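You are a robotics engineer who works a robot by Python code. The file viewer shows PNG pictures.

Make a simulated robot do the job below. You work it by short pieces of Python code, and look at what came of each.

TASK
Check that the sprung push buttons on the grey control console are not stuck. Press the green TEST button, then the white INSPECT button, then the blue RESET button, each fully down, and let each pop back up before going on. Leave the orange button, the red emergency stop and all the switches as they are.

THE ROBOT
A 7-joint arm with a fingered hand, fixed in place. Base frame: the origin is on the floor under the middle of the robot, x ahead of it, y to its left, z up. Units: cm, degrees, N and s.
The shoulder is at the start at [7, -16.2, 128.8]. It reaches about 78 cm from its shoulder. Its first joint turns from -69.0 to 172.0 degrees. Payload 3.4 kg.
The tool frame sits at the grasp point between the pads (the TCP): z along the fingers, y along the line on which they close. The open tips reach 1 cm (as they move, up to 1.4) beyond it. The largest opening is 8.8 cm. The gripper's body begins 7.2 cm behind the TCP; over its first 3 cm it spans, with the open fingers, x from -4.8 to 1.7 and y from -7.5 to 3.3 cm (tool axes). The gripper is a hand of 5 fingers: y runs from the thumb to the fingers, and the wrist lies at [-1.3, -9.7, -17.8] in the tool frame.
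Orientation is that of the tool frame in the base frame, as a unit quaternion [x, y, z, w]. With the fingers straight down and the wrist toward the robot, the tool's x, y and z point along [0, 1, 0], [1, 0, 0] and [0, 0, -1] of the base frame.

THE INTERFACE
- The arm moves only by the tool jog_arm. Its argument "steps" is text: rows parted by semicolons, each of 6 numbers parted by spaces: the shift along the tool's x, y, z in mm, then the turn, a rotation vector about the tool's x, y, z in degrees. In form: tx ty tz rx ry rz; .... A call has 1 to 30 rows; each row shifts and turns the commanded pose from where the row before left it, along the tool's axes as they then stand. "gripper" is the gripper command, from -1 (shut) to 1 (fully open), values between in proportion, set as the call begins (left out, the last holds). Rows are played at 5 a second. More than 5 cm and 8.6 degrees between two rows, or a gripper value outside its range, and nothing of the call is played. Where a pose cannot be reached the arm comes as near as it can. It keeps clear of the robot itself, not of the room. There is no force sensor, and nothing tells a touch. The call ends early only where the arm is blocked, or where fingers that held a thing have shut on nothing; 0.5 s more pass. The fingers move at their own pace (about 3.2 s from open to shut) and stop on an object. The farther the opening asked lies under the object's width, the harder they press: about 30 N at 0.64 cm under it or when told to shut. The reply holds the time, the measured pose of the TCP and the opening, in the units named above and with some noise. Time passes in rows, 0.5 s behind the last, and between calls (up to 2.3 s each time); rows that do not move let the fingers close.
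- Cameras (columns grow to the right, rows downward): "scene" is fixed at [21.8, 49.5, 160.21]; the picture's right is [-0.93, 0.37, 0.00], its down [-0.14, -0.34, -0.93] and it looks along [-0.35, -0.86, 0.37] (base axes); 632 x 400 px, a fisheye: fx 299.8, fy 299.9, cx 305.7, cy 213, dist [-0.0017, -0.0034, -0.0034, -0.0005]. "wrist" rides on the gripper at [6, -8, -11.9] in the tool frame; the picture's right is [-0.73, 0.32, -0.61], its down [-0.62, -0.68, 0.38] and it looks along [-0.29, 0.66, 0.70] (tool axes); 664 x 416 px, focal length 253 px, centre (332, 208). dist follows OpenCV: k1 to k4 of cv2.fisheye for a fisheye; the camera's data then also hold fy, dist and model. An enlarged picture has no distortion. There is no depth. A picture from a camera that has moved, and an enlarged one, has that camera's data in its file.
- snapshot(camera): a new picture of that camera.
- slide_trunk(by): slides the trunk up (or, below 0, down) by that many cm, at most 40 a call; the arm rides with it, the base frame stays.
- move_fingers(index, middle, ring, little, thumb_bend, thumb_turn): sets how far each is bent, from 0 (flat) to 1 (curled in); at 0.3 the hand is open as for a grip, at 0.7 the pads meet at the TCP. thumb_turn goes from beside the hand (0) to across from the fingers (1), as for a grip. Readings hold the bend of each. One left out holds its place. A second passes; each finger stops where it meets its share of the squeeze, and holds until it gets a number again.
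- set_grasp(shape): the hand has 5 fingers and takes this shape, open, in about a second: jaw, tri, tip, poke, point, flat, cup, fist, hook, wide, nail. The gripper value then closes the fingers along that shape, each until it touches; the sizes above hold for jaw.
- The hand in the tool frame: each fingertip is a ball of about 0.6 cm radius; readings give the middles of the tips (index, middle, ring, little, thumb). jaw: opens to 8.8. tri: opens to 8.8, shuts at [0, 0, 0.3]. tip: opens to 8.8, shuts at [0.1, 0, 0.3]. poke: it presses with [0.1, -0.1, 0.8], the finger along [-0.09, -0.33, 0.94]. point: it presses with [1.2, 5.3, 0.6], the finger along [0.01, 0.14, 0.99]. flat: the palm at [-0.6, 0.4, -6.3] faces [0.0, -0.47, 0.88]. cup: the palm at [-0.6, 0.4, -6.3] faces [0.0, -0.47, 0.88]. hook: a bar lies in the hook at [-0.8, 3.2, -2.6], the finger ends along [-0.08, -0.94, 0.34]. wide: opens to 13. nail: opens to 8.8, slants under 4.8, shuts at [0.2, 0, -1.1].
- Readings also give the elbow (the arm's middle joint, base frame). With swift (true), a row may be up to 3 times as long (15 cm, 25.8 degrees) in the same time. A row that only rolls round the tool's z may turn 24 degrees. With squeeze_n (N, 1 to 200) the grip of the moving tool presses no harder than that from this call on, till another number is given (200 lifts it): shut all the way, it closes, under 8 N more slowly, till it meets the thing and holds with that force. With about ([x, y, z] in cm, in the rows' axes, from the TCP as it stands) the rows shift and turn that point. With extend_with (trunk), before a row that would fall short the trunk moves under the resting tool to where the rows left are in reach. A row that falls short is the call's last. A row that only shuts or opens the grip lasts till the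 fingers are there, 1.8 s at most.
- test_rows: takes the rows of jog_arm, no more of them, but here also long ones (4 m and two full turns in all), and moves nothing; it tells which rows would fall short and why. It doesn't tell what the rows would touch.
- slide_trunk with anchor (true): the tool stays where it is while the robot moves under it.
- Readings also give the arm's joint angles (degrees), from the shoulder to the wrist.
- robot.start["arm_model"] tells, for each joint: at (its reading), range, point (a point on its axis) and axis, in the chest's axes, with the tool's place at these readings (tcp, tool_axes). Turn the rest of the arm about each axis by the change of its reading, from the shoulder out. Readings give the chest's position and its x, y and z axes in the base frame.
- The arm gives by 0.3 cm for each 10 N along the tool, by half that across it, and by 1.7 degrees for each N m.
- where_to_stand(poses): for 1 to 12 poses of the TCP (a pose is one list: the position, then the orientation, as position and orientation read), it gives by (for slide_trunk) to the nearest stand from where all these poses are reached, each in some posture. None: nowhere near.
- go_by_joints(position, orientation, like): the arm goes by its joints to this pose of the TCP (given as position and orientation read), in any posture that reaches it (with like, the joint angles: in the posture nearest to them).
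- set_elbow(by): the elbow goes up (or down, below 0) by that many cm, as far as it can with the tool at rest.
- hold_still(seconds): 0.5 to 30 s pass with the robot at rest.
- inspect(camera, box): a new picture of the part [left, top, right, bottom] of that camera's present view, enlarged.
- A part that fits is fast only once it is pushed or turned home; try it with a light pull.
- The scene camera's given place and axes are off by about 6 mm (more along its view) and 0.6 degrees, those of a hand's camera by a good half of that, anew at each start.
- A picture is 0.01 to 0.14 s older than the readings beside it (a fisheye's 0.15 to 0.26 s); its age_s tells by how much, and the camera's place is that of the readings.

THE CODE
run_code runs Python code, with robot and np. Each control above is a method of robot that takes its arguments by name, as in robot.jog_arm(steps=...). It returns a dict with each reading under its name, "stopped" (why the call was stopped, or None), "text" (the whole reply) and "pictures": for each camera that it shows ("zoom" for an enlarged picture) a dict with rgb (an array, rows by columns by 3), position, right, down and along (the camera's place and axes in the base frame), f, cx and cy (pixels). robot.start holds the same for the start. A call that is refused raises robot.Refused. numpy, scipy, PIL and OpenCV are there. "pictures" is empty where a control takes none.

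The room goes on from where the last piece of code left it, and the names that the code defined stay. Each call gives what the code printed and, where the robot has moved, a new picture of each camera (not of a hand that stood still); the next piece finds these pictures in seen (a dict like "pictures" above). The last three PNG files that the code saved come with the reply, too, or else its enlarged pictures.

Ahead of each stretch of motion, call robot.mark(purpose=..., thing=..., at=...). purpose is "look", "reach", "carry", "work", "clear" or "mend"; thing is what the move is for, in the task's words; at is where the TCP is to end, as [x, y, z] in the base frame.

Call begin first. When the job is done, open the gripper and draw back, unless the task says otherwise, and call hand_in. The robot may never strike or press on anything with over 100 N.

Request:
begin()

```text
The code runs in /workdir/runs/start0.
t: 0.0
position: [43.29, -14.32, 126.25]
orientation: [0.708, 0.706, 0.002, 0.0]
width: 8.79
shape: jaw
bend: [0.3, 0.3, 0.3, 0.3, 0.3, 0.97]
fingertips: [[0.5, 4.85, 0.21], [-0.88, 4.99, 0.3], [-2.33, 5.09, -0.08], [-3.63, 4.84, -1.67], [0.0, -5.02, 0.11]]
joint angles: [-20.1, 139.6, 38.8, 127.2, 94.7, -53.4, 74.1]
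elbow: [17.61, -34.82, 151.3]
trunk travel left (down, up): [-77.4, 16.6]
chest position: [0.0, -0.22, 128.73]
chest axes: [[1.0, 0.0, -0.0003], [0.0, 1.0, 0.0016], [0.0003, -0.0016, 1.0]]
at 0 s; pictures: scene, wrist
```

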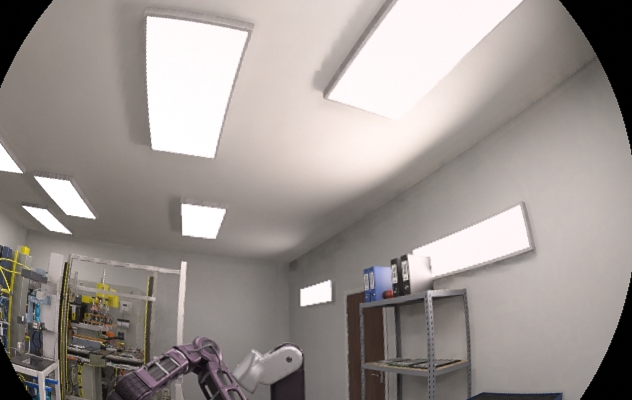

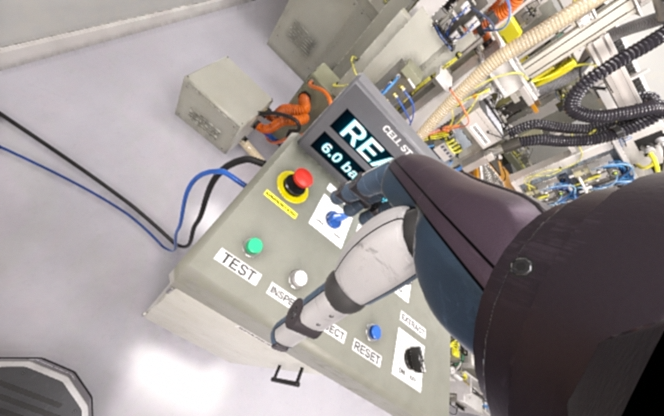

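```python
s=robot.start
for k,v in s.items():
    if k!='pictures': print(k,':',v)
for c,p in s['pictures'].items():
    print(c,{k:(v if k!='rgb' else v.shape) for k,v in p.items()})
from PIL import Image
Image.fromarray(s['pictures']['wrist']['rgb']).resize((1992,1248),Image.LANCZOS).save('w0.png')
z1=robot.inspect(camera='wrist',box=[200,190,360,330])
z2=robot.inspect(camera='wrist',box=[290,260,450,400])
Image.fromarray(z1['pictures']['zoom']['rgb']).save('z1.png')
Image.fromarray(z2['pictures']['zoom']['rgb']).save('z2.png')
print({k:(v if k!='rgb' else v.shape) for k,v in z1['pictures']['zoom'].items()})
```

```text
stopped : None
text : t: 0.0
position: [43.29, -14.32, 126.25]
orientation: [0.708, 0.706, 0.002, 0.0]
width: 8.79
shape: jaw
bend: [0.3, 0.3, 0.3, 0.3, 0.3, 0.97]
fingertips: [[0.5, 4.85, 0.21], [-0.88, 4.99, 0.3], [-2.33, 5.09, -0.08], [-3.63, 4.84, -1.67], [0.0, -5.02, 0.11]]
joint angles: [-20.1, 139.6, 38.8, 127.2, 94.7, -53.4, 74.1]
elbow: [17.61, -34.82, 151.3]
trunk travel left (down, up): [-77.4, 16.6]
chest position: [0.0, -0.22, 128.73]
chest axes: [[1.0, 0.0, -0.0003], [0.0, 1.0, 0.0016], [0.0003, -0.0016, 1.0]]
t : 0.0
position : [43.29, -14.32, 126.25]
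orientation : [0.708, 0.706, 0.002, 0.0]
width : 8.79
shape : jaw
bend : [0.3, 0.3, 0.3, 0.3, 0.3, 0.97]
fingertips : [[0.5, 4.85, 0.21], [-0.88, 4.99, 0.3], [-2.33, 5.09, -0.08], [-3.63, 4.84, -1.67], [0.0, -5.02, 0.11]]
joint angles : [-20.1, 139.6, 38.8, 127.2, 94.7, -53.4, 74.1]
elbow : [17.61, -34.82, 151.3]
trunk travel left (down, up) : [-77.4, 16.6]
chest position : [0.0, -0.22, 128.73]
chest axes : [[1.0, 0.0, -0.0003], [0.0, 1.0, 0.0016], [0.0003, -0.0016, 1.0]]
arm_model : {'at': [-20.11, 139.61, 38.81, 127.21, 94.68, -53.45, 74.12], 'range': [[-66.0, 170.0], [-23.0, 147.0], [-147.0, 147.0], [2.0, 144.0], [-164.0, 164.0], [-81.0, 81.0], [-172.0, 172.0]], 'point': [[6.96, -9.3, 0.02], [6.96, -15.96, 0.03], [9.38, -21.95, 6.67], [17.52, -34.58, 22.48], [24.1, -28.78, 21.44], [33.61, -15.08, 15.34], [36.92, -15.09, 10.96]], 'axis': [[0.0, -1.0, 0.0016], [-0.9392, 0.0006, 0.3435], [0.2616, -0.6468, 0.7164], [-0.4152, 0.5946, 0.6885], [0.5357, 0.7715, -0.3433], [0.7667, -0.274, 0.5806], [0.6033, -0.0018, -0.7975]], 'slides': [False, False, False, False, False, False, False], 'tcp': [43.33, -13.86, -2.42], 'tool_axes': [[0.0014, 1.0, -0.0012], [1.0, -0.0014, 0.0018], [0.0018, -0.0013, -1.0]]}
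scene {'position': array([ 21.8 ,  49.5 , 160.21]), 'right': array([-0.9281,  0.3722,  0.    ]), 'down': array([-0.1372, -0.3422, -0.9295]), 'along': array([-0.346 , -0.8627,  0.3687]), 'f': 299.8, 'cx': 305.7, 'cy': 213.0, 'fy': 299.9, 'dist': array([-0.0017, -0.0034, -0.0034, -0.0005]), 'model': 'fisheye', 'age_s': 0.23, 'rgb': (400, 632, 3)}
wrist {'position': array([ 35.46,  -8.15, 138.12]), 'right': array([ 0.3216, -0.7275,  0.6062]), 'down': array([-0.68  , -0.6229, -0.3868]), 'along': array([ 0.659 , -0.2878, -0.6949]), 'f': 253.4, 'cx': 332.0, 'cy': 208.0, 'age_s': 0.043, 'rgb': (416, 664, 3)}
{'position': array([ 35.46,  -8.15, 138.12]), 'right': array([ 0.3216, -0.7275,  0.6062]), 'down': array([-0.68  , -0.6229, -0.3868]), 'along': array([ 0.659 , -0.2878, -0.6949]), 'f': 752.9, 'cx': 486.5, 'cy': 53.5, 'age_s': 0.043, 'rgb': (416, 664, 3)}
at 0 s; pictures: w0.png, z1.png, z2.png
```

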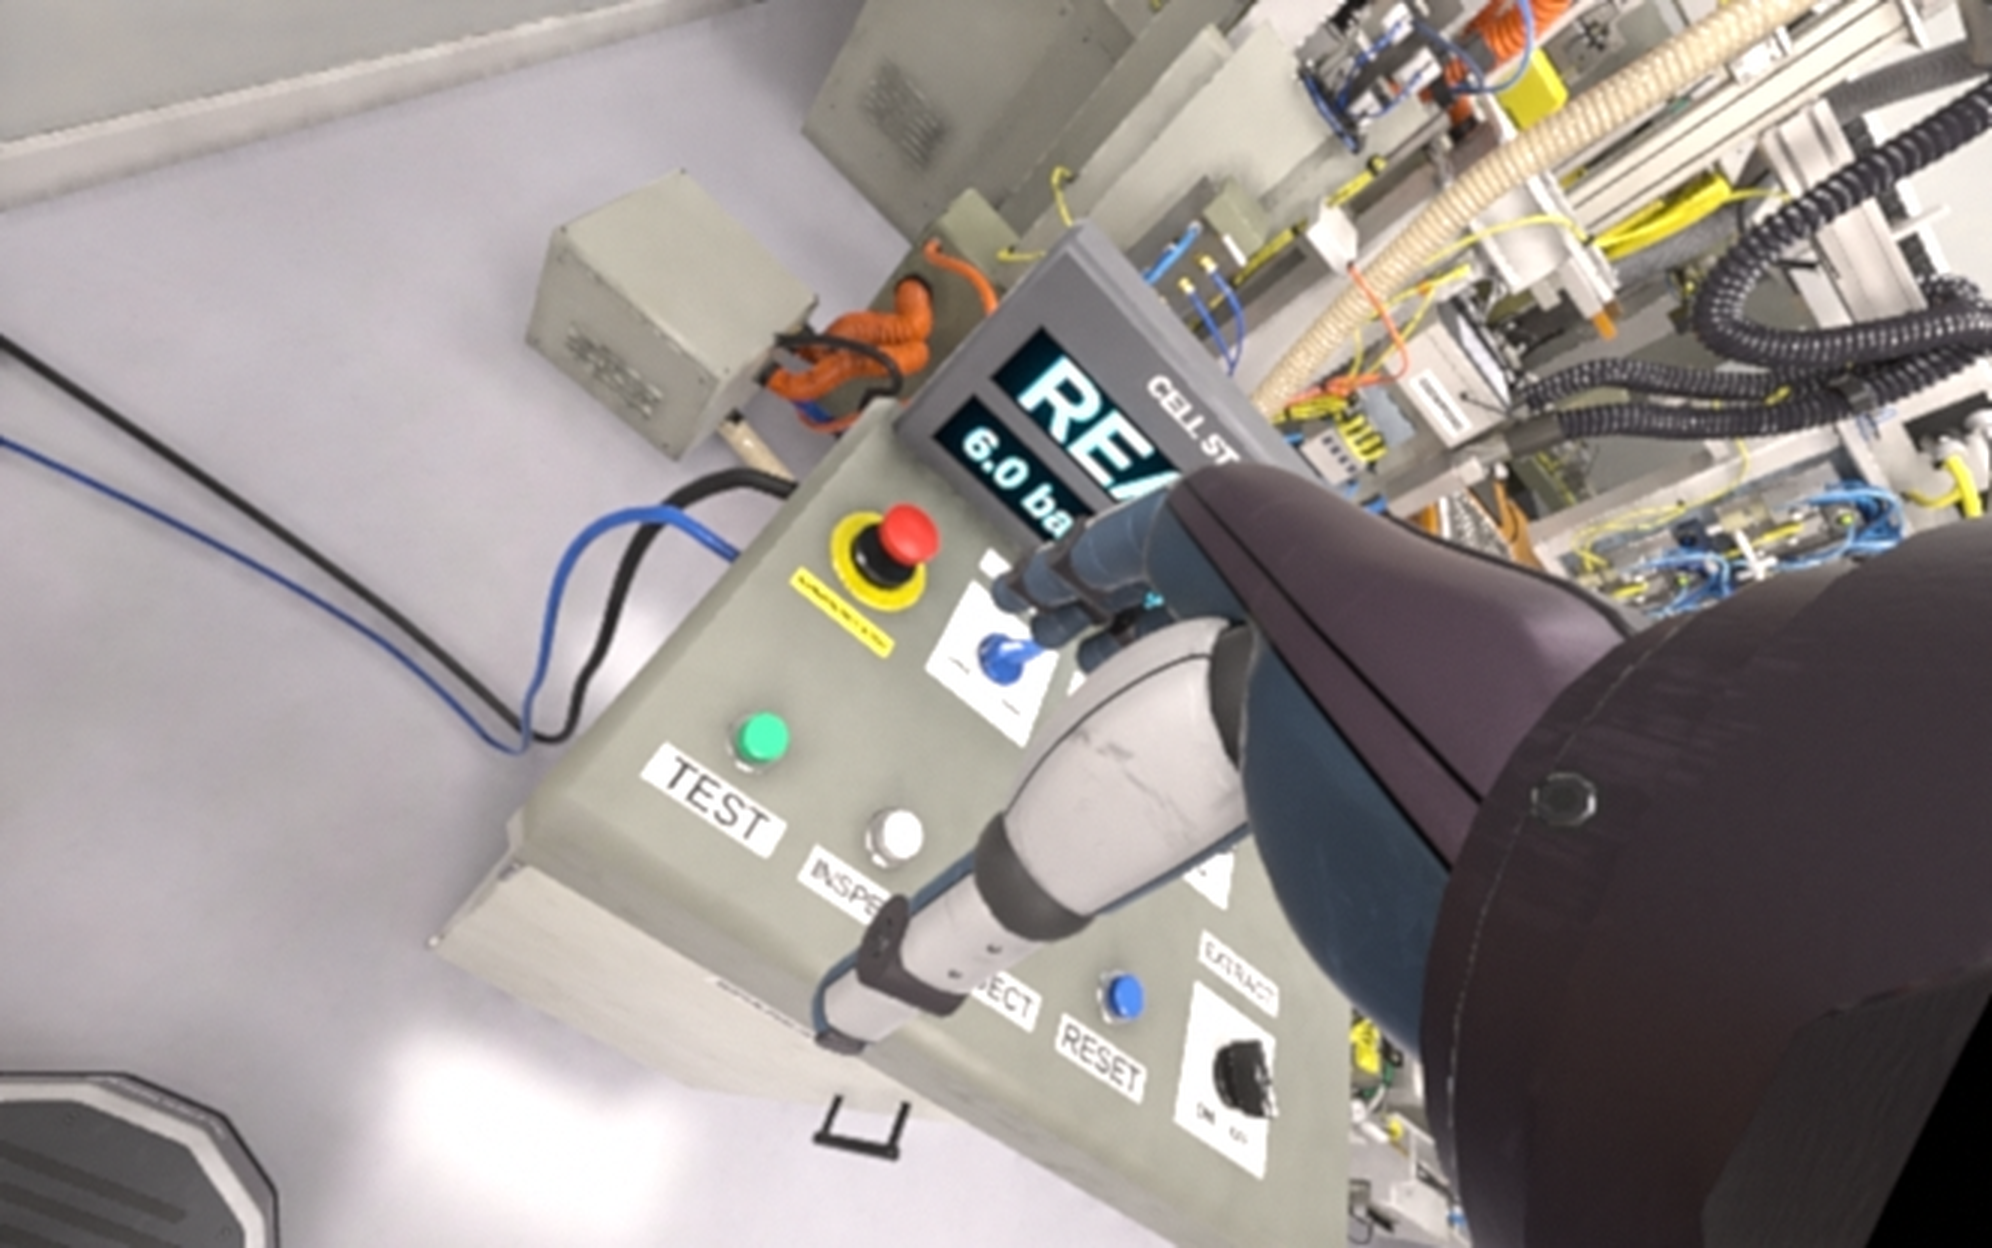

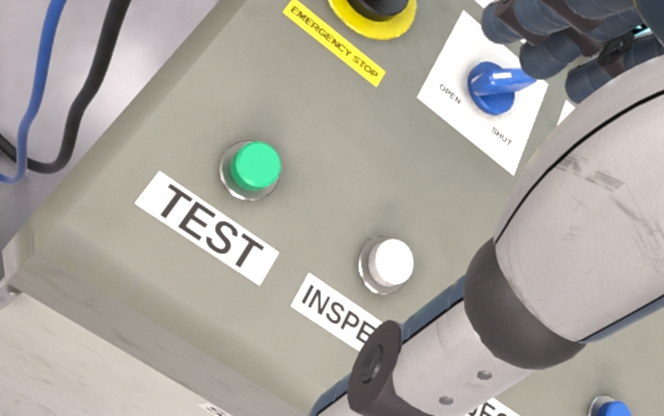

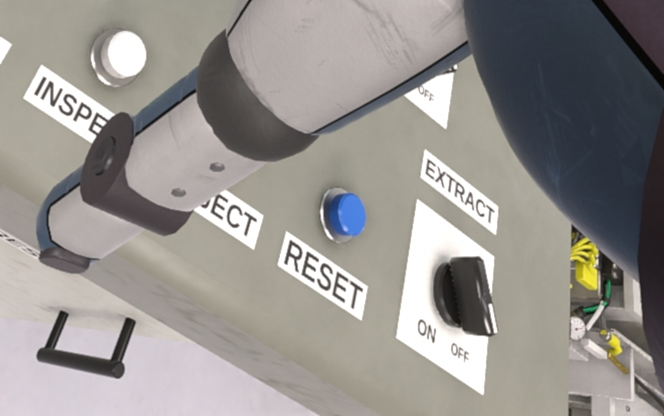

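```python
import cv2, pickle
from scipy.spatial.transform import Rotation as R
def ray(p,u,v):
    d=p['along']+p['right']*(u-p['cx'])/p['f']+p['down']*(v-p['cy'])/p['f']
    return d/np.linalg.norm(d)
def proj(p,X):
    d=np.array(X)-p['position']; z=d@p['along']
    return np.array([p['cx']+p['f']*(d@p['right'])/z,p['cy']+p['f']*(d@p['down'])/z])
def zoom(cx,cy,w=110,name=None):
    h=w*416/664
    p=robot.inspect(camera='wrist',box=[int(cx-w/2),int(cy-h/2),int(cx+w/2),int(cy+h/2)])['pictures']['zoom']
    if name: Image.fromarray(p['rgb']).resize((1328,832),Image.LANCZOS).save(name)
    return p
V0={}
V0['full']=s['pictures']['wrist']
V0['g']=zoom(243,260,110,'a.png')
V0['w']=zoom(292,283,110,'b.png')
V0['b']=zoom(372,344,110,'c.png')
V0['z1']=z1['pictures']['zoom'];V0['z2']=z2['pictures']['zoom']
V0['e']=zoom(305,205,130)
V0['x']=zoom(408,352,130)
V0['d']=zoom(360,135,190)
for k in 'gwb': print(k,V0[k]['f'],V0[k]['cx'],V0[k]['cy'])
for n,(u,v) in dict(g=(254.5,245.5),w=(299.5,277.5),b=(375,332)).items(): print(n,ray(V0['full'],u,v))
```

```text
g 1527.5 868.6 -102.5
w 1527.5 573.2 -241.2
b 1527.5 90.8 -608.9
g [ 0.43556515 -0.14911365 -0.88772074]
w [ 0.41275459 -0.34966865 -0.84105022]
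b [ 0.33815913 -0.63585042 -0.69378862]
at 0 s; pictures: a.png, b.png, c.png
```

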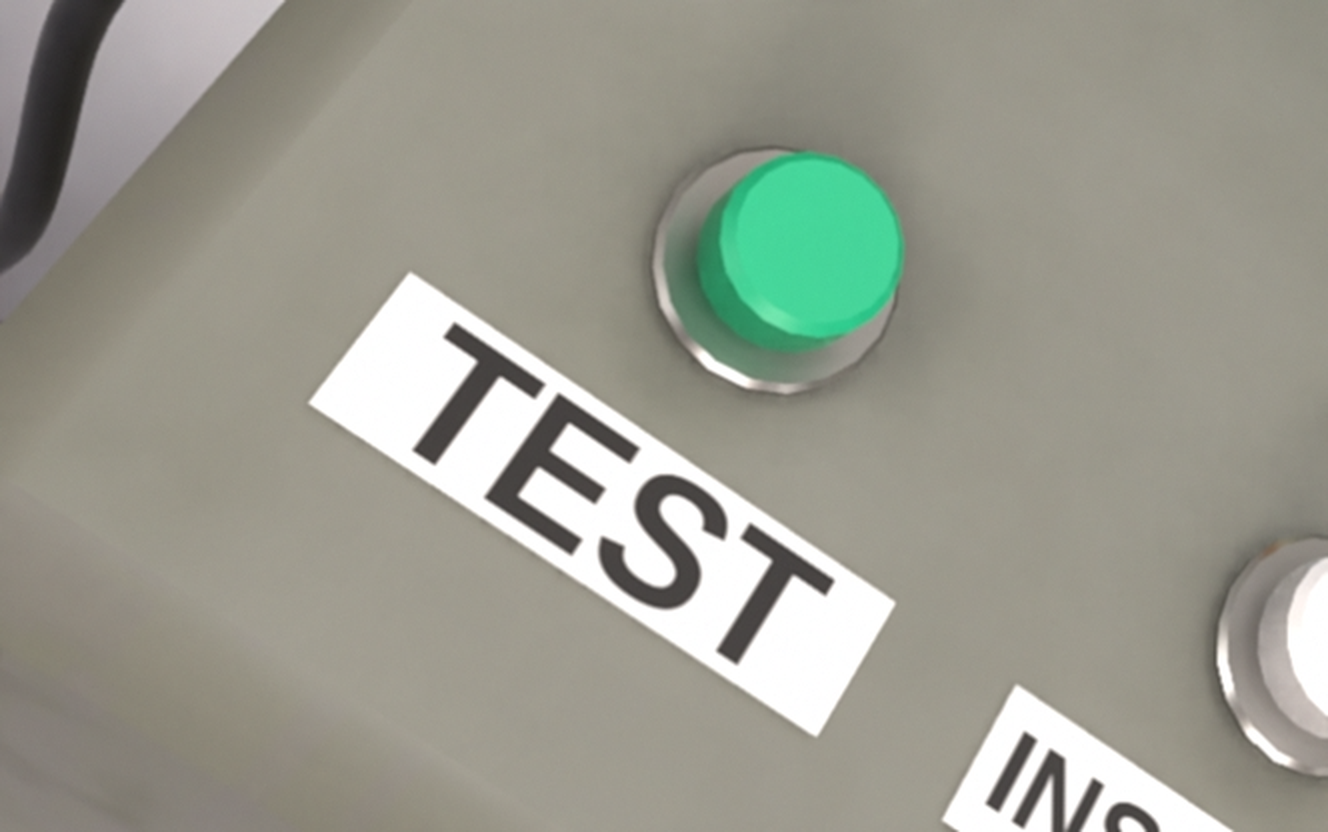

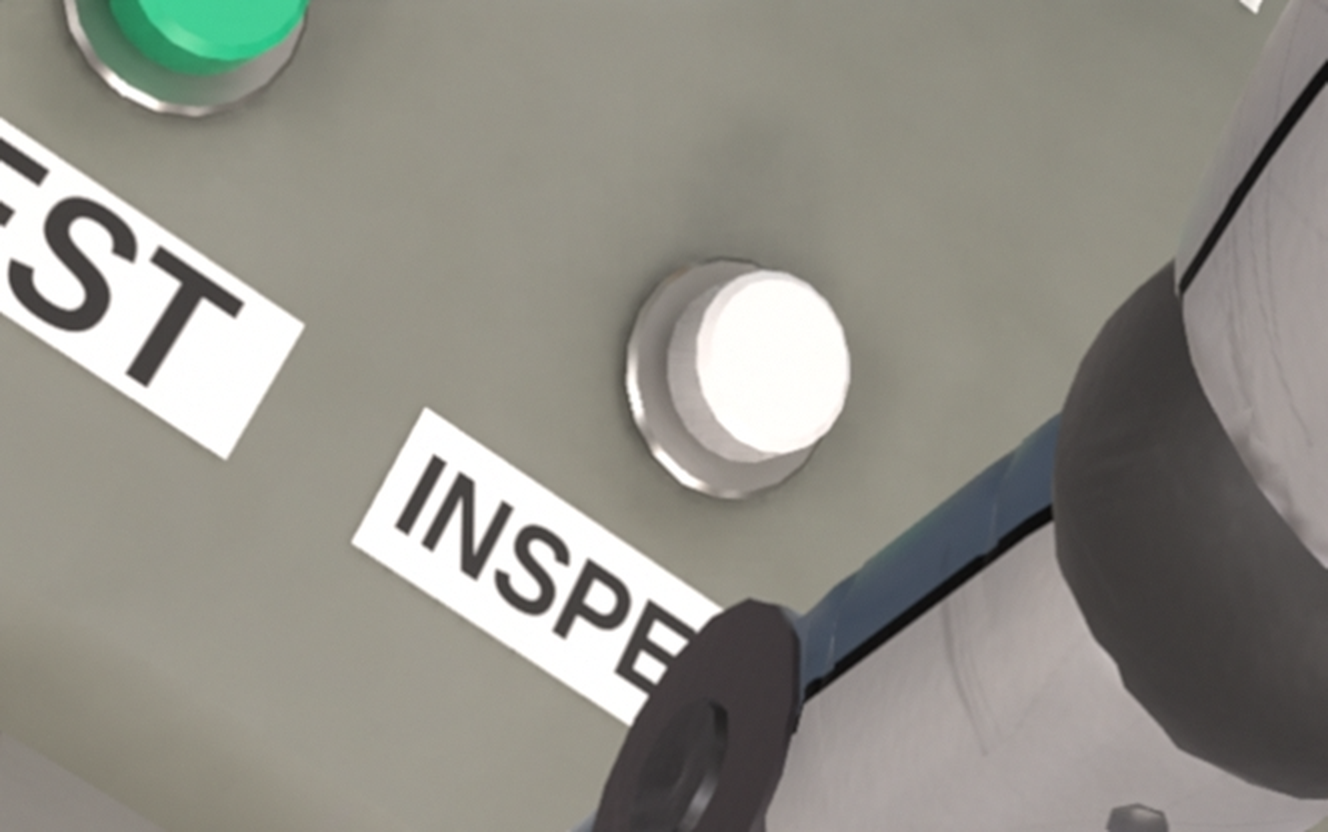

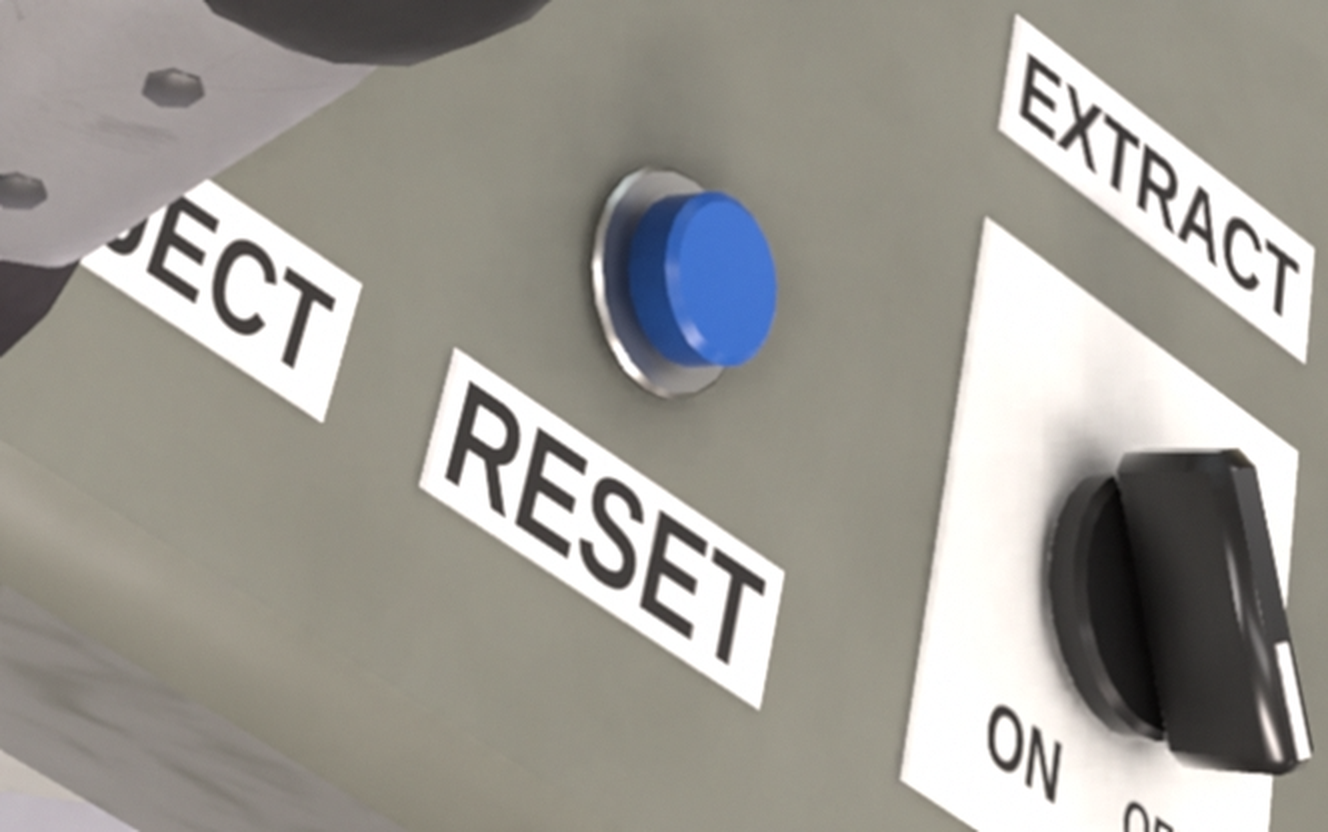

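```python
from scipy.optimize import least_squares
np.set_printoptions(precision=3,suppress=True)
def rays2(p,pts): return np.array([ray(p,u/2,v/2) for u,v in pts])
L0={'TEST':rays2(V0['g'],[(410,271),(896,602),(817,737),(308,403)]),
'RESET':rays2(V0['b'],[(455,347),(785,572),(760,710),(419,486)]),
'EXTRACT':rays2(V0['b'],[(1017,13),(1315,246),(1305,364),(999,128)])}
B0={'g':ray(V0['g'],812/2,243/2),'w':ray(V0['w'],773/2,361/2),'b':ray(V0['b'],724/2,279/2)}
C0=V0['full']['position']
def res(x):
    M=R.from_euler('ZYX',x,degrees=True).as_matrix(); n=M[:,2]
    out=[];Q={}
    for k,r in L0.items():
        P=r*(-30/(r@n))[:,None]; q=P@M;Q[k]=q
        out+=[q[0,0]-q[1,0],q[2,0]-q[3,0],q[0,1]-q[3,1],q[1,1]-q[2,1]]
    out+=list(Q['TEST'][:,0]-Q['RESET'][:,0])
    return np.array(out)
o=least_squares(res,[0,-10,0]);print(o.x,o.fun)
M=R.from_euler('ZYX',o.x,degrees=True).as_matrix();n=M[:,2];print(n)
for k,r in L0.items(): print(k,(r*(-30/(r@n))[:,None])@M)
for D in (25,30,35,40):
    print(D,[C0+r*(-D/(r@n)) for r in B0.values()], 'dia',184/2/1527.5*(-D/(B0['g']@n))*(B0['g']@V0['g']['along']))
for k,nm in zip('exd','abc'): Image.fromarray(V0[k]['rgb']).resize((1328,832),Image.LANCZOS).save(nm+'.png')
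```

```text
[ 0.05  -0.409  0.326] [ 0.004  0.006  0.003  0.006  0.006  0.003  0.006  0.006 -0.019 -0.016
 -0.004 -0.005  0.002  0.004 -0.    -0.004]
[-0.007 -0.006  1.   ]
TEST [[ 11.929  -2.203 -30.   ]
 [ 11.925  -8.014 -30.   ]
 [ 10.376  -8.02  -30.   ]
 [ 10.37   -2.206 -30.   ]]
RESET [[ 11.927 -24.257 -30.   ]
 [ 11.921 -30.065 -30.   ]
 [ 10.377 -30.071 -30.   ]
 [ 10.374 -24.262 -30.   ]]
EXTRACT [[ 20.498 -32.539 -30.   ]
 [ 20.517 -39.483 -30.   ]
 [ 18.78  -39.478 -30.   ]
 [ 18.796 -32.535 -30.   ]]
25 [array([ 47.776, -12.385, 113.183]), array([ 47.778, -18.725, 113.147]), array([ 47.807, -31.434, 113.075])] dia 1.605953198145149
30 [array([ 50.239, -13.232, 108.195]), array([ 50.241, -20.84 , 108.152]), array([ 50.276, -36.091, 108.065])] dia 1.9271438377741787
35 [array([ 52.703, -14.079, 103.208]), array([ 52.705, -22.955, 103.157]), array([ 52.745, -40.748, 103.056])] dia 2.2483344774032084
40 [array([ 55.166, -14.926,  98.22 ]), array([ 55.168, -25.07 ,  98.163]), array([ 55.215, -45.404,  98.047])] dia 2.5695251170322386
at 0 s; pictures: a.png, b.png, c.png
```

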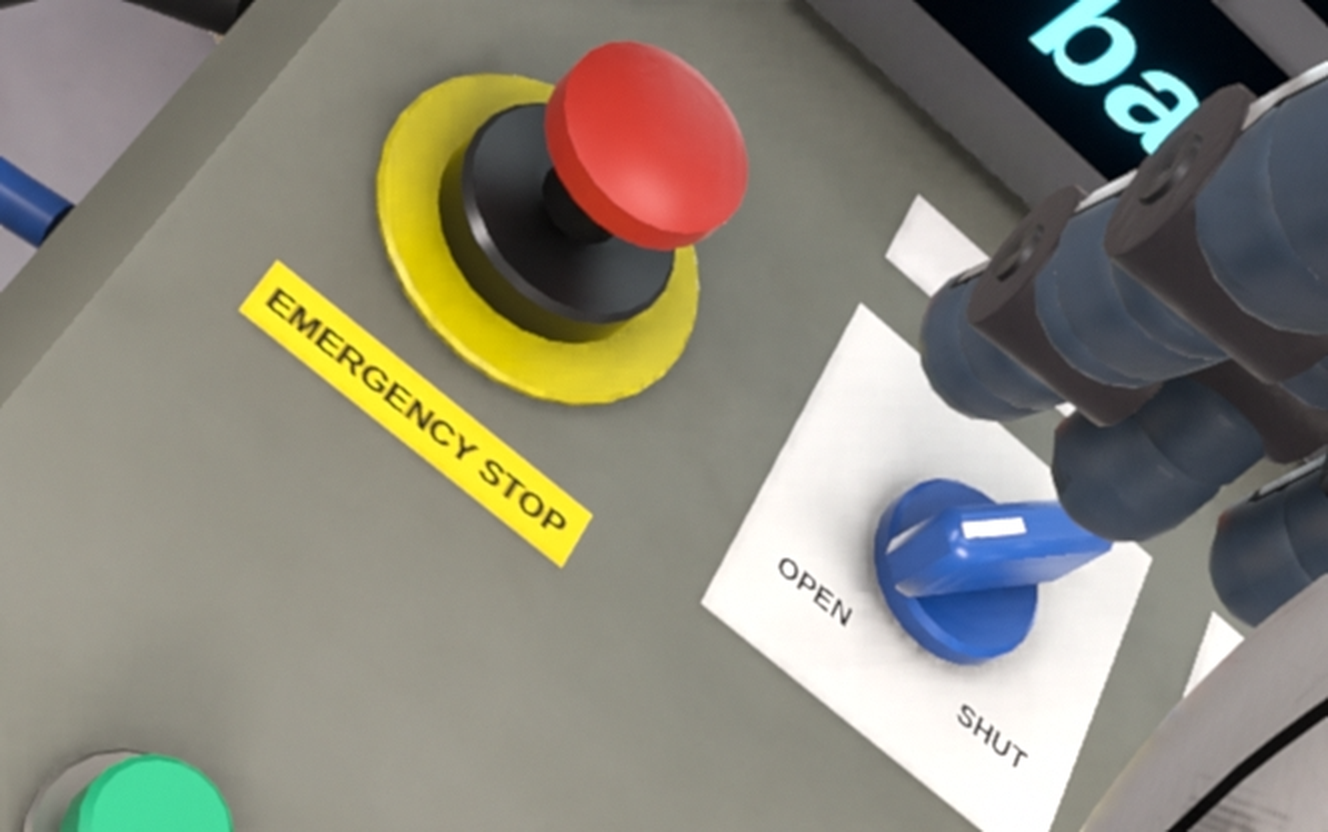

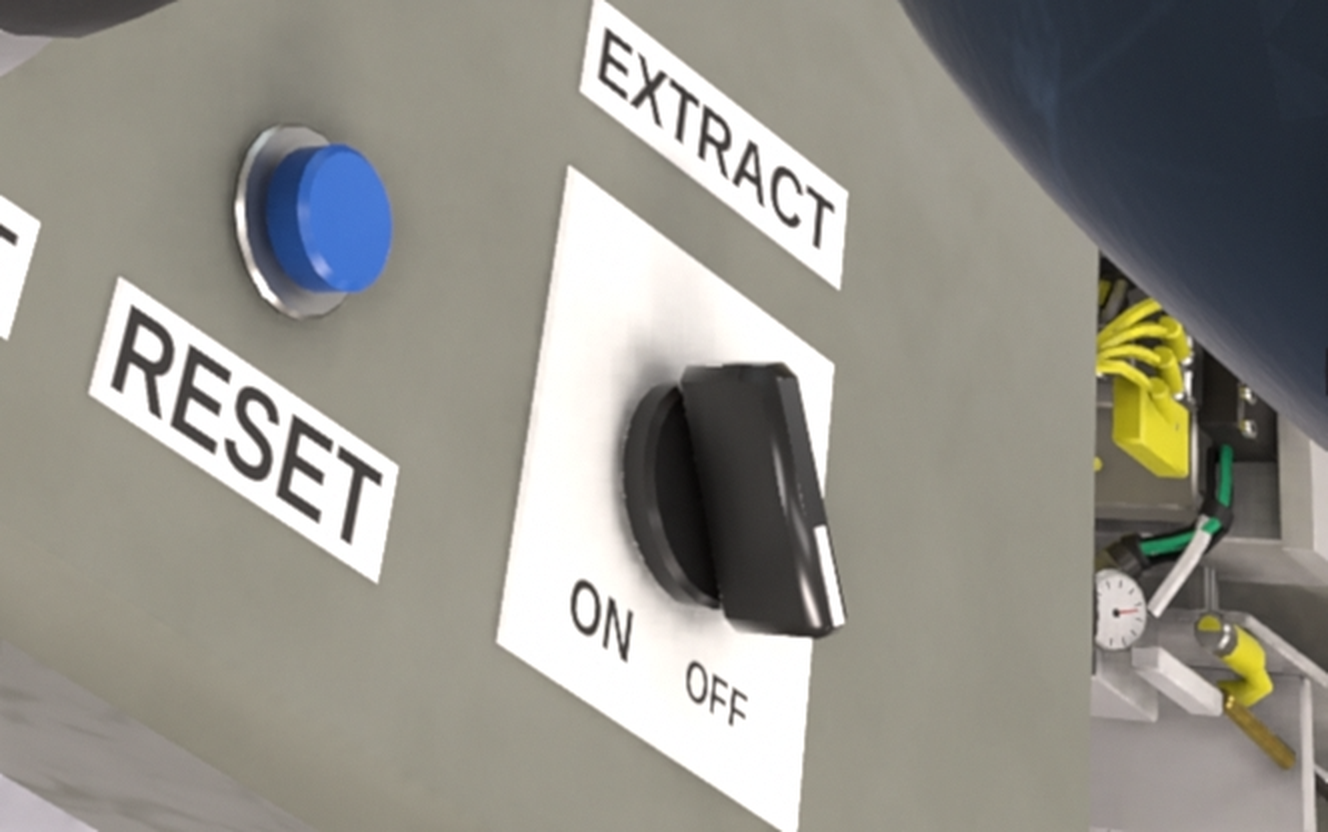

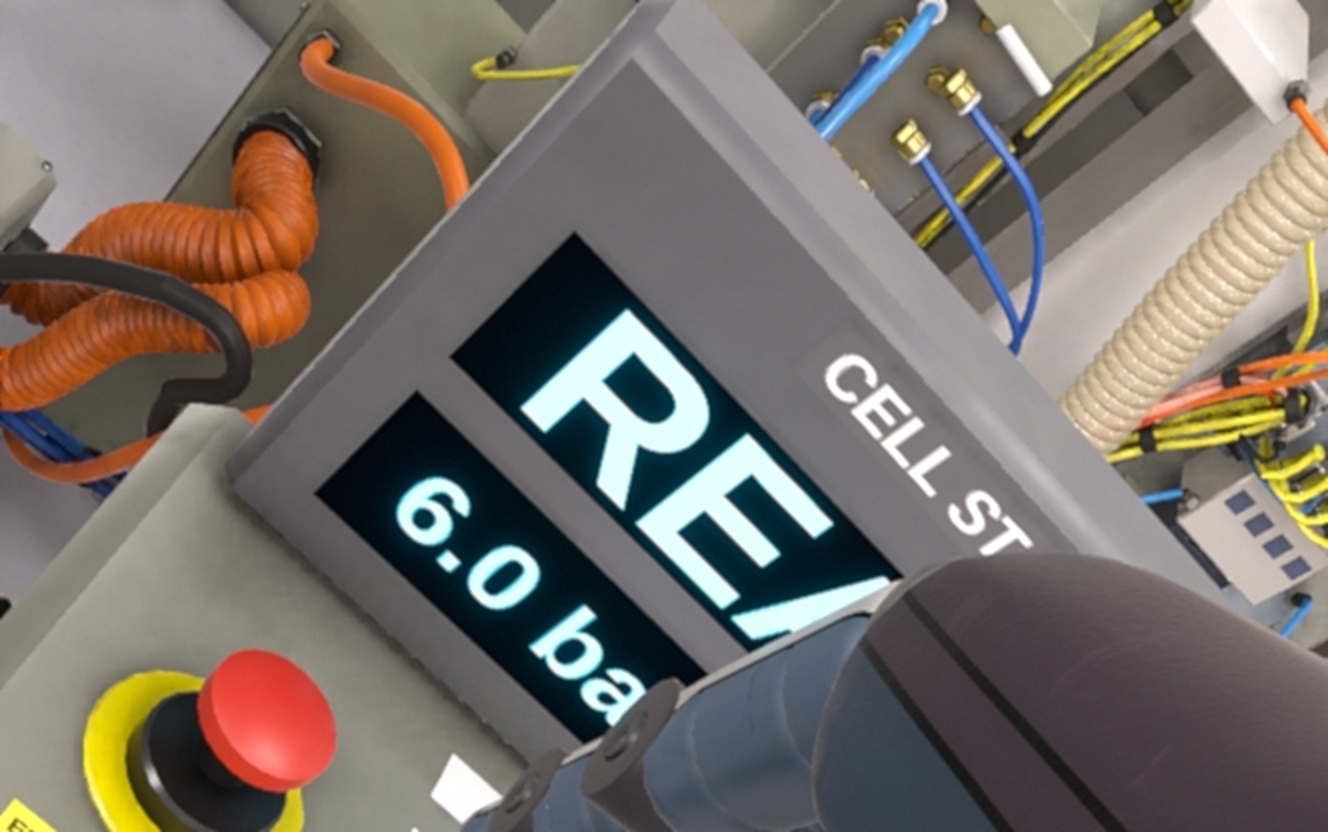

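```python
last=s
def Rm(r): return R.from_quat(r['orientation']).as_matrix()
cmdP=np.array(s['position'],float); cmdR=Rm(s)
def rows_for(points):
    out=[];p=cmdP.copy()
    for q in points:
        d=cmdR.T@(np.array(q)-p)*10; p=np.array(q,float)
        out.append('%.2f %.2f %.2f 0 0 0'%tuple(d))
    return '; '.join(out)
def ease(a,b,n):
    t=np.arange(1,n+1)/n; w=(1-np.cos(np.pi*t))/2
    return [np.array(a)+(np.array(b)-np.array(a))*k for k in w]
def play(points,**kw):
    global cmdP,last
    last=robot.jog_arm(steps=rows_for(points),**kw)
    cmdP=np.array(points[-1],float)
    print(last['text']); print('stopped',last['stopped'],'cmd',cmdP)
    return last
tgt=np.array([49.5,-13.6,118.5])
print(robot.test_rows(steps=rows_for([tgt,[52.7,-14,102],[52.7,-23,102],[52.7,-41,102],[55,-45,97]]))['text'])
robot.mark(purpose='reach',thing='green TEST button',at=tgt.tolist())
r=robot.set_grasp(shape='poke');print(r['text'])
play(ease(cmdP,tgt,6))
```

```text
would fall short: row 2, 5 (row 2: joint 1, 2 at its end (1 is at the shoulder); short by 0.5 cm and 0.0 degrees; another posture of the arm reaches the last pose; with extend_with the robot looks for a place from which the rows are in reach)
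fingertips at the last pose, as now bent (base frame): [[60.0, -44.4, 96.9], [60.1, -45.8, 96.8], [60.1, -47.2, 97.1], [59.9, -48.5, 98.7], [50.1, -44.8, 97.0]]
t: 1.6
position: [43.26, -14.32, 126.22]
orientation: [0.708, 0.706, 0.002, -0.001]
width: 0.0
shape: poke
bend: [0.67, 0.91, 0.92, 0.93, 1.0, 0.93]
fingertips: [[0.07, 0.67, 0.4], [-0.91, -0.3, -3.77], [-2.13, -0.6, -4.21], [-3.2, -0.69, -4.79], [0.99, 0.21, -3.35]]
joint angles: [-20.1, 139.6, 38.8, 127.3, 94.6, -53.4, 74.2]
elbow: [17.61, -34.82, 151.3]
trunk travel left (down, up): [-77.4, 16.6]
chest position: [0.0, -0.22, 128.73]
chest axes: [[1.0, 0.0, -0.0003], [0.0, 1.0, 0.0016], [0.0003, -0.0016, 1.0]]
t: 4.0
position: [49.48, -13.58, 118.54]
orientation: [0.708, 0.706, 0.002, -0.001]
width: 0.0
shape: poke
bend: [0.71, 0.93, 0.95, 0.96, 1.0, 1.0]
fingertips: [[0.24, 0.1, 0.35], [-0.79, -0.34, -3.89], [-2.11, -0.55, -4.64], [-3.12, -0.76, -5.21], [0.46, -0.3, -3.38]]
joint angles: [-43.0, 139.9, 45.4, 120.3, 76.0, -53.4, 81.9]
elbow: [25.61, -34.58, 145.65]
joints allow a turn about the tool's z of: [30.0, -120.0]
trunk travel left (down, up): [-77.4, 16.6]
chest position: [0.04, -0.22, 128.72]
chest axes: [[1.0, 0.0, -0.0006], [0.0, 1.0, 0.0016], [0.0006, -0.0016, 1.0]]
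stopped None cmd [ 49.5 -13.6 118.5]
at 4 s; pictures: scene, wrist
```

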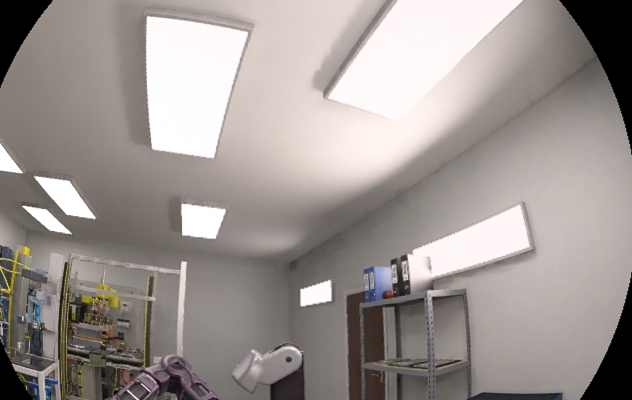

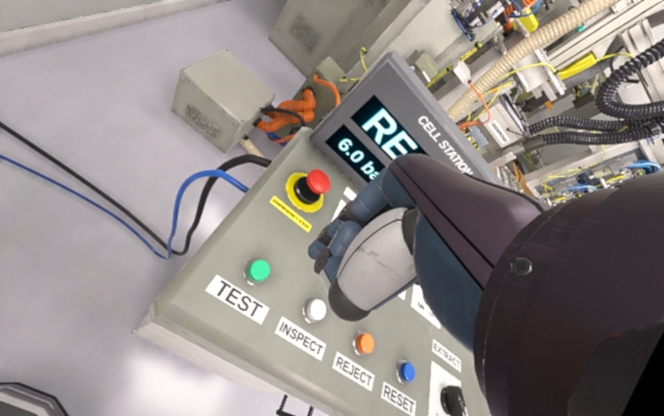

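```python
V1={'full':seen['wrist']}
V1['g']=zoom(245,289,120,'a.png')
V1['w']=zoom(320,330,120,'b.png')
V1['b']=zoom(415,376,126,'c.png')
V1['e']=zoom(305,200,130)
for k in V1: print(k,V1[k]['position'],V1[k]['along'],V1[k]['f'],V1[k]['cx'],V1[k]['cy'])
```

```text
full [ 41.54  -7.44 130.44] [ 0.656 -0.289 -0.697] 253.4 332.0 208.0
g [ 41.54  -7.44 130.44] [ 0.656 -0.289 -0.697] 1402.0 813.4 -237.4
w [ 41.54  -7.44 130.44] [ 0.656 -0.289 -0.697] 1402.0 398.4 -464.3
b [ 41.54  -7.44 130.44] [ 0.656 -0.289 -0.697] 1334.2 -105.1 -674.0
e [ 41.54  -7.44 130.44] [ 0.656 -0.289 -0.697] 1294.1 469.9 251.4
at 4 s; pictures: a.png, b.png, c.png
```

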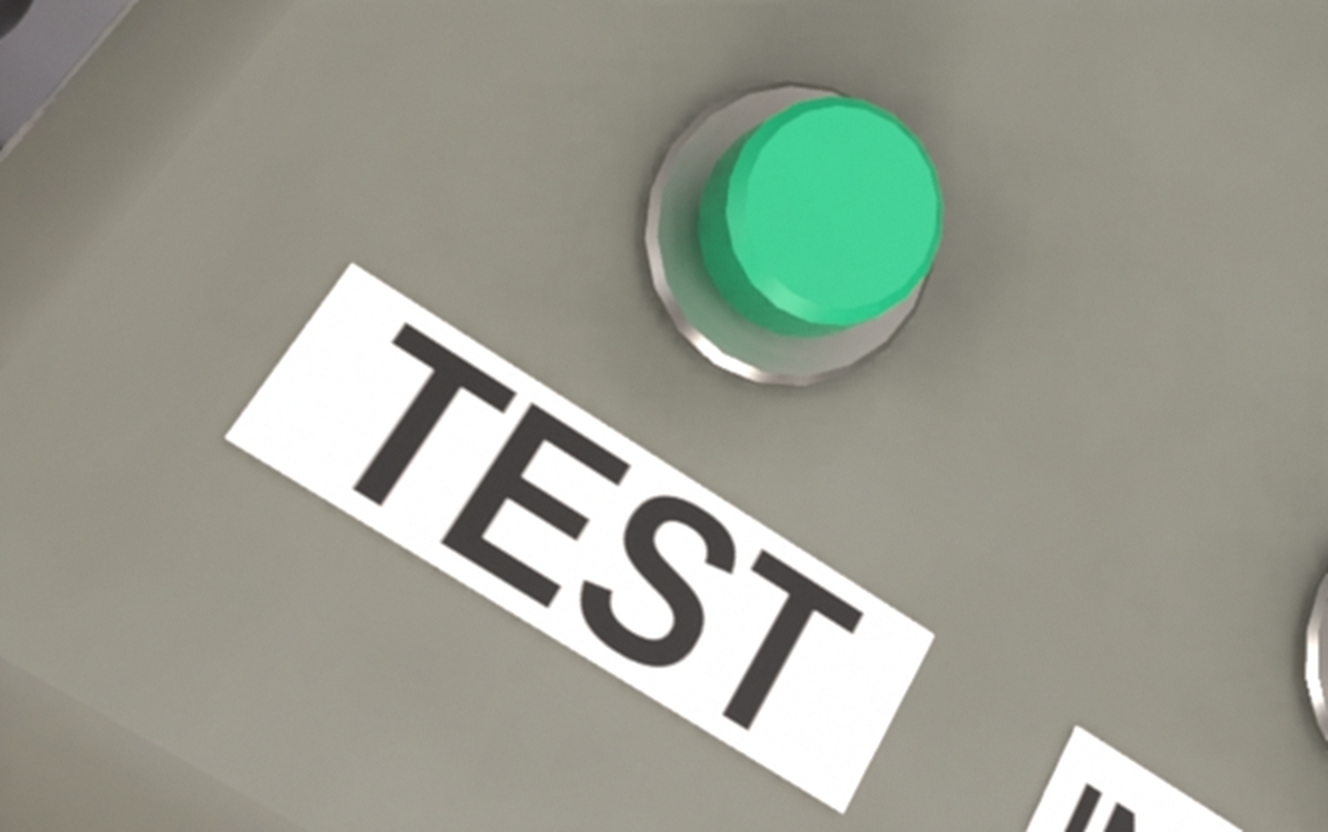

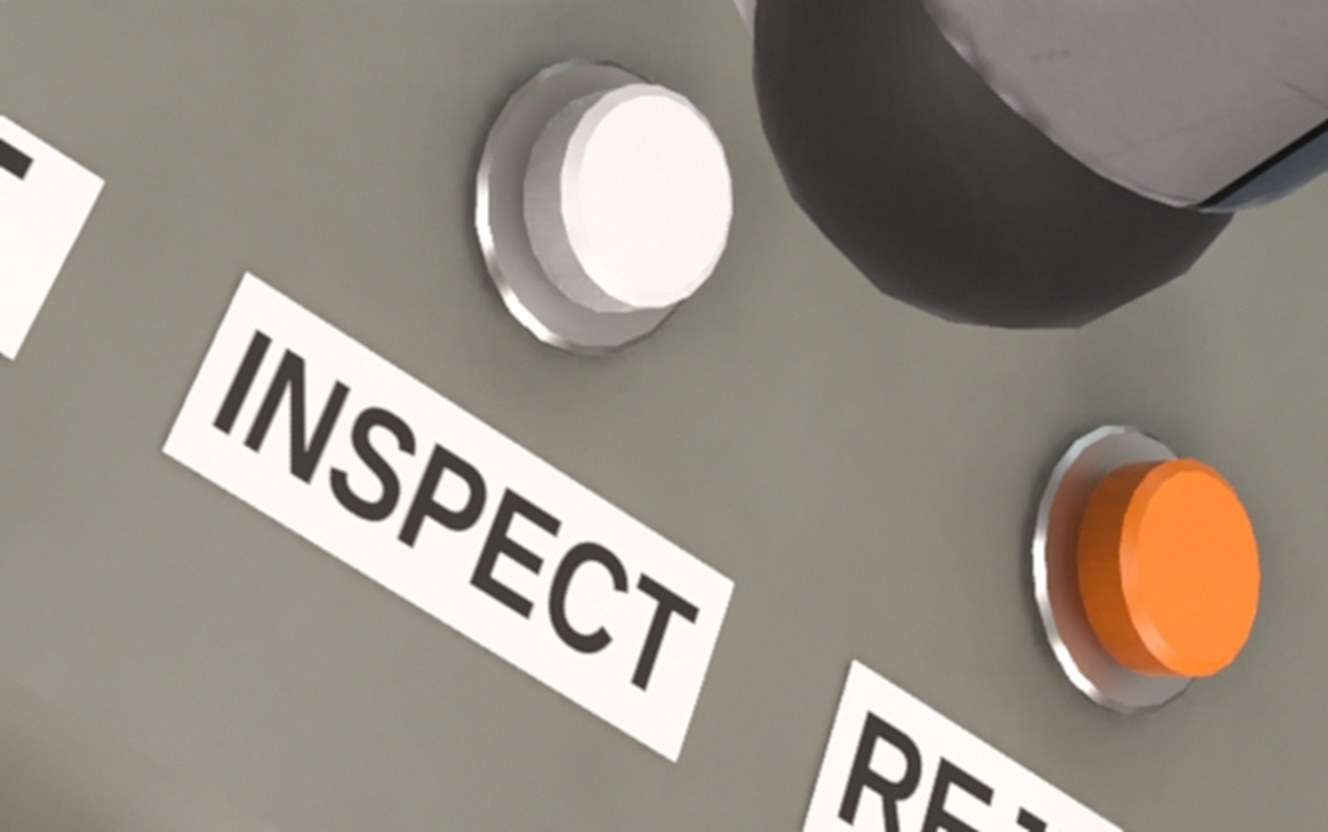

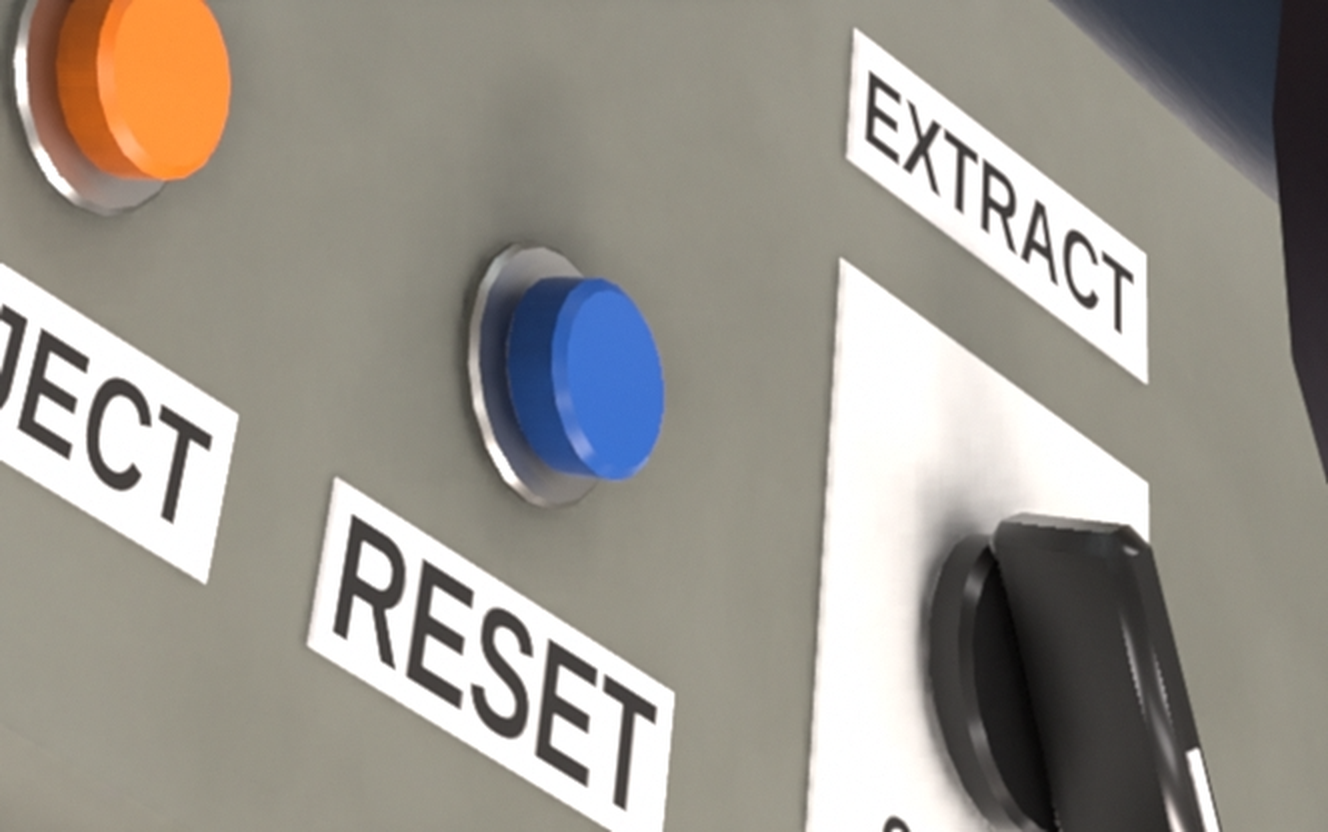

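```python
L1={'TEST':rays2(V1['g'],[(352,262),(935,634),(844,814),(225,437)]),
'RESET':rays2(V1['b'],[(335,477),(675,692),(663,863),(307,645)]),
'EXTRACT':rays2(V1['b'],[(855,28),(1147,253),(1147,384),(846,156)])}
B1={'g':ray(V1['g'],837/2,208/2),'w':ray(V1['w'],649/2,194/2),'b':ray(V1['b'],611/2,378/2)}
C1=V1['full']['position']
def tri(Cs,ds):
    A=np.zeros((3,3));b=np.zeros(3)
    for c,d in zip(Cs,ds):
        Pm=np.eye(3)-np.outer(d,d);A+=Pm;b+=Pm@c
    X=np.linalg.solve(A,b)
    return X,[round(float(np.linalg.norm(np.cross(X-c,d))),3) for c,d in zip(Cs,ds)]
for k in L0:
    for i in range(4): print(k,i,tri([C0,C1],[L0[k][i],L1[k][i]]))
for k in B0: print(k,tri([C0,C1],[B0[k],B1[k]]))
# scale ratio from a pose fit
X0=np.vstack([(r*(-30/(r@n))[:,None])@M for r in L0.values()]); r1=np.vstack(list(L1.values()))
keep=[i for i in range(12) if i!=6]
def f(x):
    d=(X0-x[:3]);d/=np.linalg.norm(d,axis=1)[:,None]
    return ((R.from_rotvec(x[3:]).apply(r1@M)-d)[keep]).ravel()
o=least_squares(f,[5,0,-7,0,0,0]);print(o.x[:3],np.degrees(o.x[3:]),np.abs(o.fun).max(),C1-C0)
sc=np.linalg.norm(C1-C0)/np.linalg.norm(o.x[:3]);print(sc,C0[2]-30*sc)
```

```text
TEST 0 (array([ 50.695, -10.738, 100.658]), [0.064, 0.064])
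TEST 1 (array([ 50.625, -17.94 , 100.796]), [0.042, 0.042])
TEST 2 (array([ 48.705, -17.96 , 100.758]), [0.046, 0.046])
TEST 3 (array([ 48.83 , -10.764, 100.391]), [0.066, 0.066])
RESET 0 (array([ 50.631, -38.192, 100.609]), [0.011, 0.011])
RESET 1 (array([ 50.661, -45.518, 100.491]), [0.011, 0.011])
RESET 2 (array([ 48.647, -45.292, 100.715]), [0.01, 0.01])
RESET 3 (array([ 48.728, -38.267, 100.523]), [0.001, 0.001])
EXTRACT 0 (array([ 61.268, -48.456, 100.662]), [0.048, 0.048])
EXTRACT 1 (array([ 61.285, -57.087, 100.627]), [0.052, 0.052])
EXTRACT 2 (array([ 59.192, -57.214, 100.516]), [0.044, 0.044])
EXTRACT 3 (array([ 59.242, -48.597, 100.521]), [0.035, 0.035])
g (array([ 53.171, -14.265, 102.357]), [0.057, 0.057])
w (array([ 53.21 , -23.381, 102.201]), [0.034, 0.034])
b (array([ 53.336, -41.873, 101.839]), [0.009, 0.009])
[ 4.65   0.6   -6.088] [ 0.027 -0.17   0.176] 0.00037986609468629307 [ 6.08  0.71 -7.68]
1.2781670331051496 99.77498900684552
at 4 s; pictures: none, as the robot has not moved
```

```python
q=list(R.from_matrix(cmdR).as_quat())
poses=[[53.4,y,z]+q for y in (-14.5,-23.7,-42.2) for z in (100.8,106)]
print(robot.where_to_stand(poses=poses)['text'])
for dz in (0,6,10,12):
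    pts=[]
    for y in (-14.5,-23.7,-42.2): pts+=[[53.4,y,106+dz],[53.4,y,100.5+dz],[53.4,y,106+dz]]
    print(dz,robot.test_rows(steps=rows_for(pts))['text'])
```

```text
by: 0.0
0 would fall short: row 2 (row 2: joint 1, 2 at its end (1 is at the shoulder); short by 1.7 cm and 0.0 degrees; another posture of the arm reaches the last pose; with extend_with the robot looks for a place from which the rows are in reach)
fingertips at the last pose, as now bent (base frame): [[53.6, -41.8, 105.8], [53.2, -42.8, 110.0], [52.9, -44.1, 110.8], [52.8, -45.1, 111.3], [53.2, -41.5, 109.5]]
6 every row is in reach
fingertips at the last pose, as now bent (base frame): [[53.6, -41.8, 111.8], [53.2, -42.8, 116.0], [52.9, -44.1, 116.8], [52.8, -45.1, 117.3], [53.2, -41.5, 115.5]]
10 every row is in reach
fingertips at the last pose, as now bent (base frame): [[53.6, -41.8, 115.8], [53.2, -42.8, 120.0], [52.9, -44.1, 120.8], [52.8, -45.1, 121.3], [53.2, -41.5, 119.5]]
12 every row is in reach
fingertips at the last pose, as now bent (base frame): [[53.6, -41.8, 117.8], [53.2, -42.8, 122.0], [52.9, -44.1, 122.8], [52.8, -45.1, 123.3], [53.2, -41.5, 121.5]]
at 4 s; pictures: scene, wrist
```

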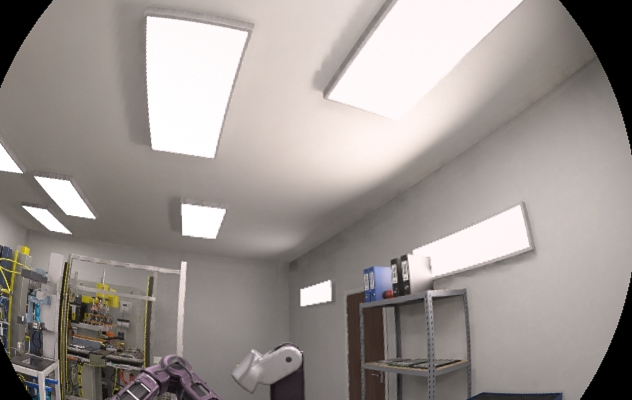

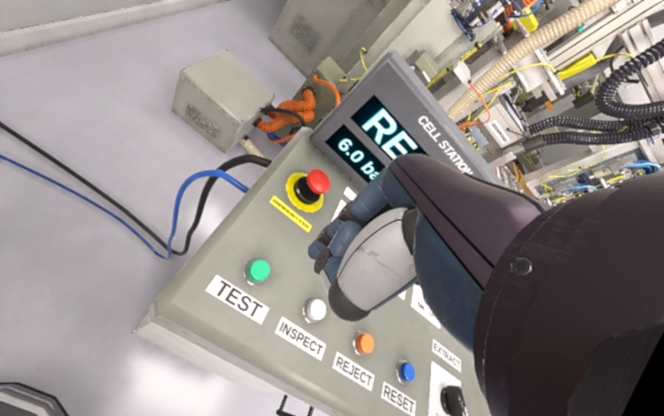

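```python
r1s=last
robot.mark(purpose='reach',thing='green TEST button',at=[49.5,-13.6,108.5])
last=robot.slide_trunk(by=-10);print(last['text'])
cmdP=cmdP+np.array([0,0,-10.])
sn=robot.snapshot(camera='wrist');print(sn['text'])
V2={'full':sn['pictures']['wrist']}
p=V2['full']
for k,X,nm,w in (('g',[51.5,-14.4,100.6],'a.png',160),('w',[51.5,-26,100.6],'b.png',160),('b',[55,-45,100.6],'c.png',160)):
    u,v=proj(p,X);print(u,v)
    v=min(v,416-w*208/664)
    V2[k]=zoom(u,v,w,nm)
print(p['position'],p['along'])
```

```text
t: 5.8
position: [49.55, -13.5, 108.51]
orientation: [0.708, 0.706, 0.002, -0.001]
width: 0.0
shape: poke
bend: [0.71, 0.93, 0.95, 0.96, 1.0, 1.0]
fingertips: [[0.24, 0.1, 0.35], [-0.79, -0.34, -3.89], [-2.11, -0.55, -4.64], [-3.12, -0.76, -5.21], [0.46, -0.3, -3.38]]
joint angles: [-43.1, 139.7, 45.7, 120.3, 76.0, -53.7, 81.8]
elbow: [25.59, -34.67, 135.96]
trunk travel left (down, up): [-67.4, 26.6]
chest position: [0.03, -0.09, 118.81]
chest axes: [[1.0, 0.0, -0.0006], [0.0, 1.0, 0.0015], [0.0006, -0.0015, 1.0]]
taken
291.05574338084625 267.09818021934905
379.42974838664855 330.3377668990089
481.43977534419525 373.1655196797376
[ 41.5   -7.32 120.43] [ 0.657 -0.288 -0.697]
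at 6 s; pictures: scene, wrist, a.png, b.png, c.png
```

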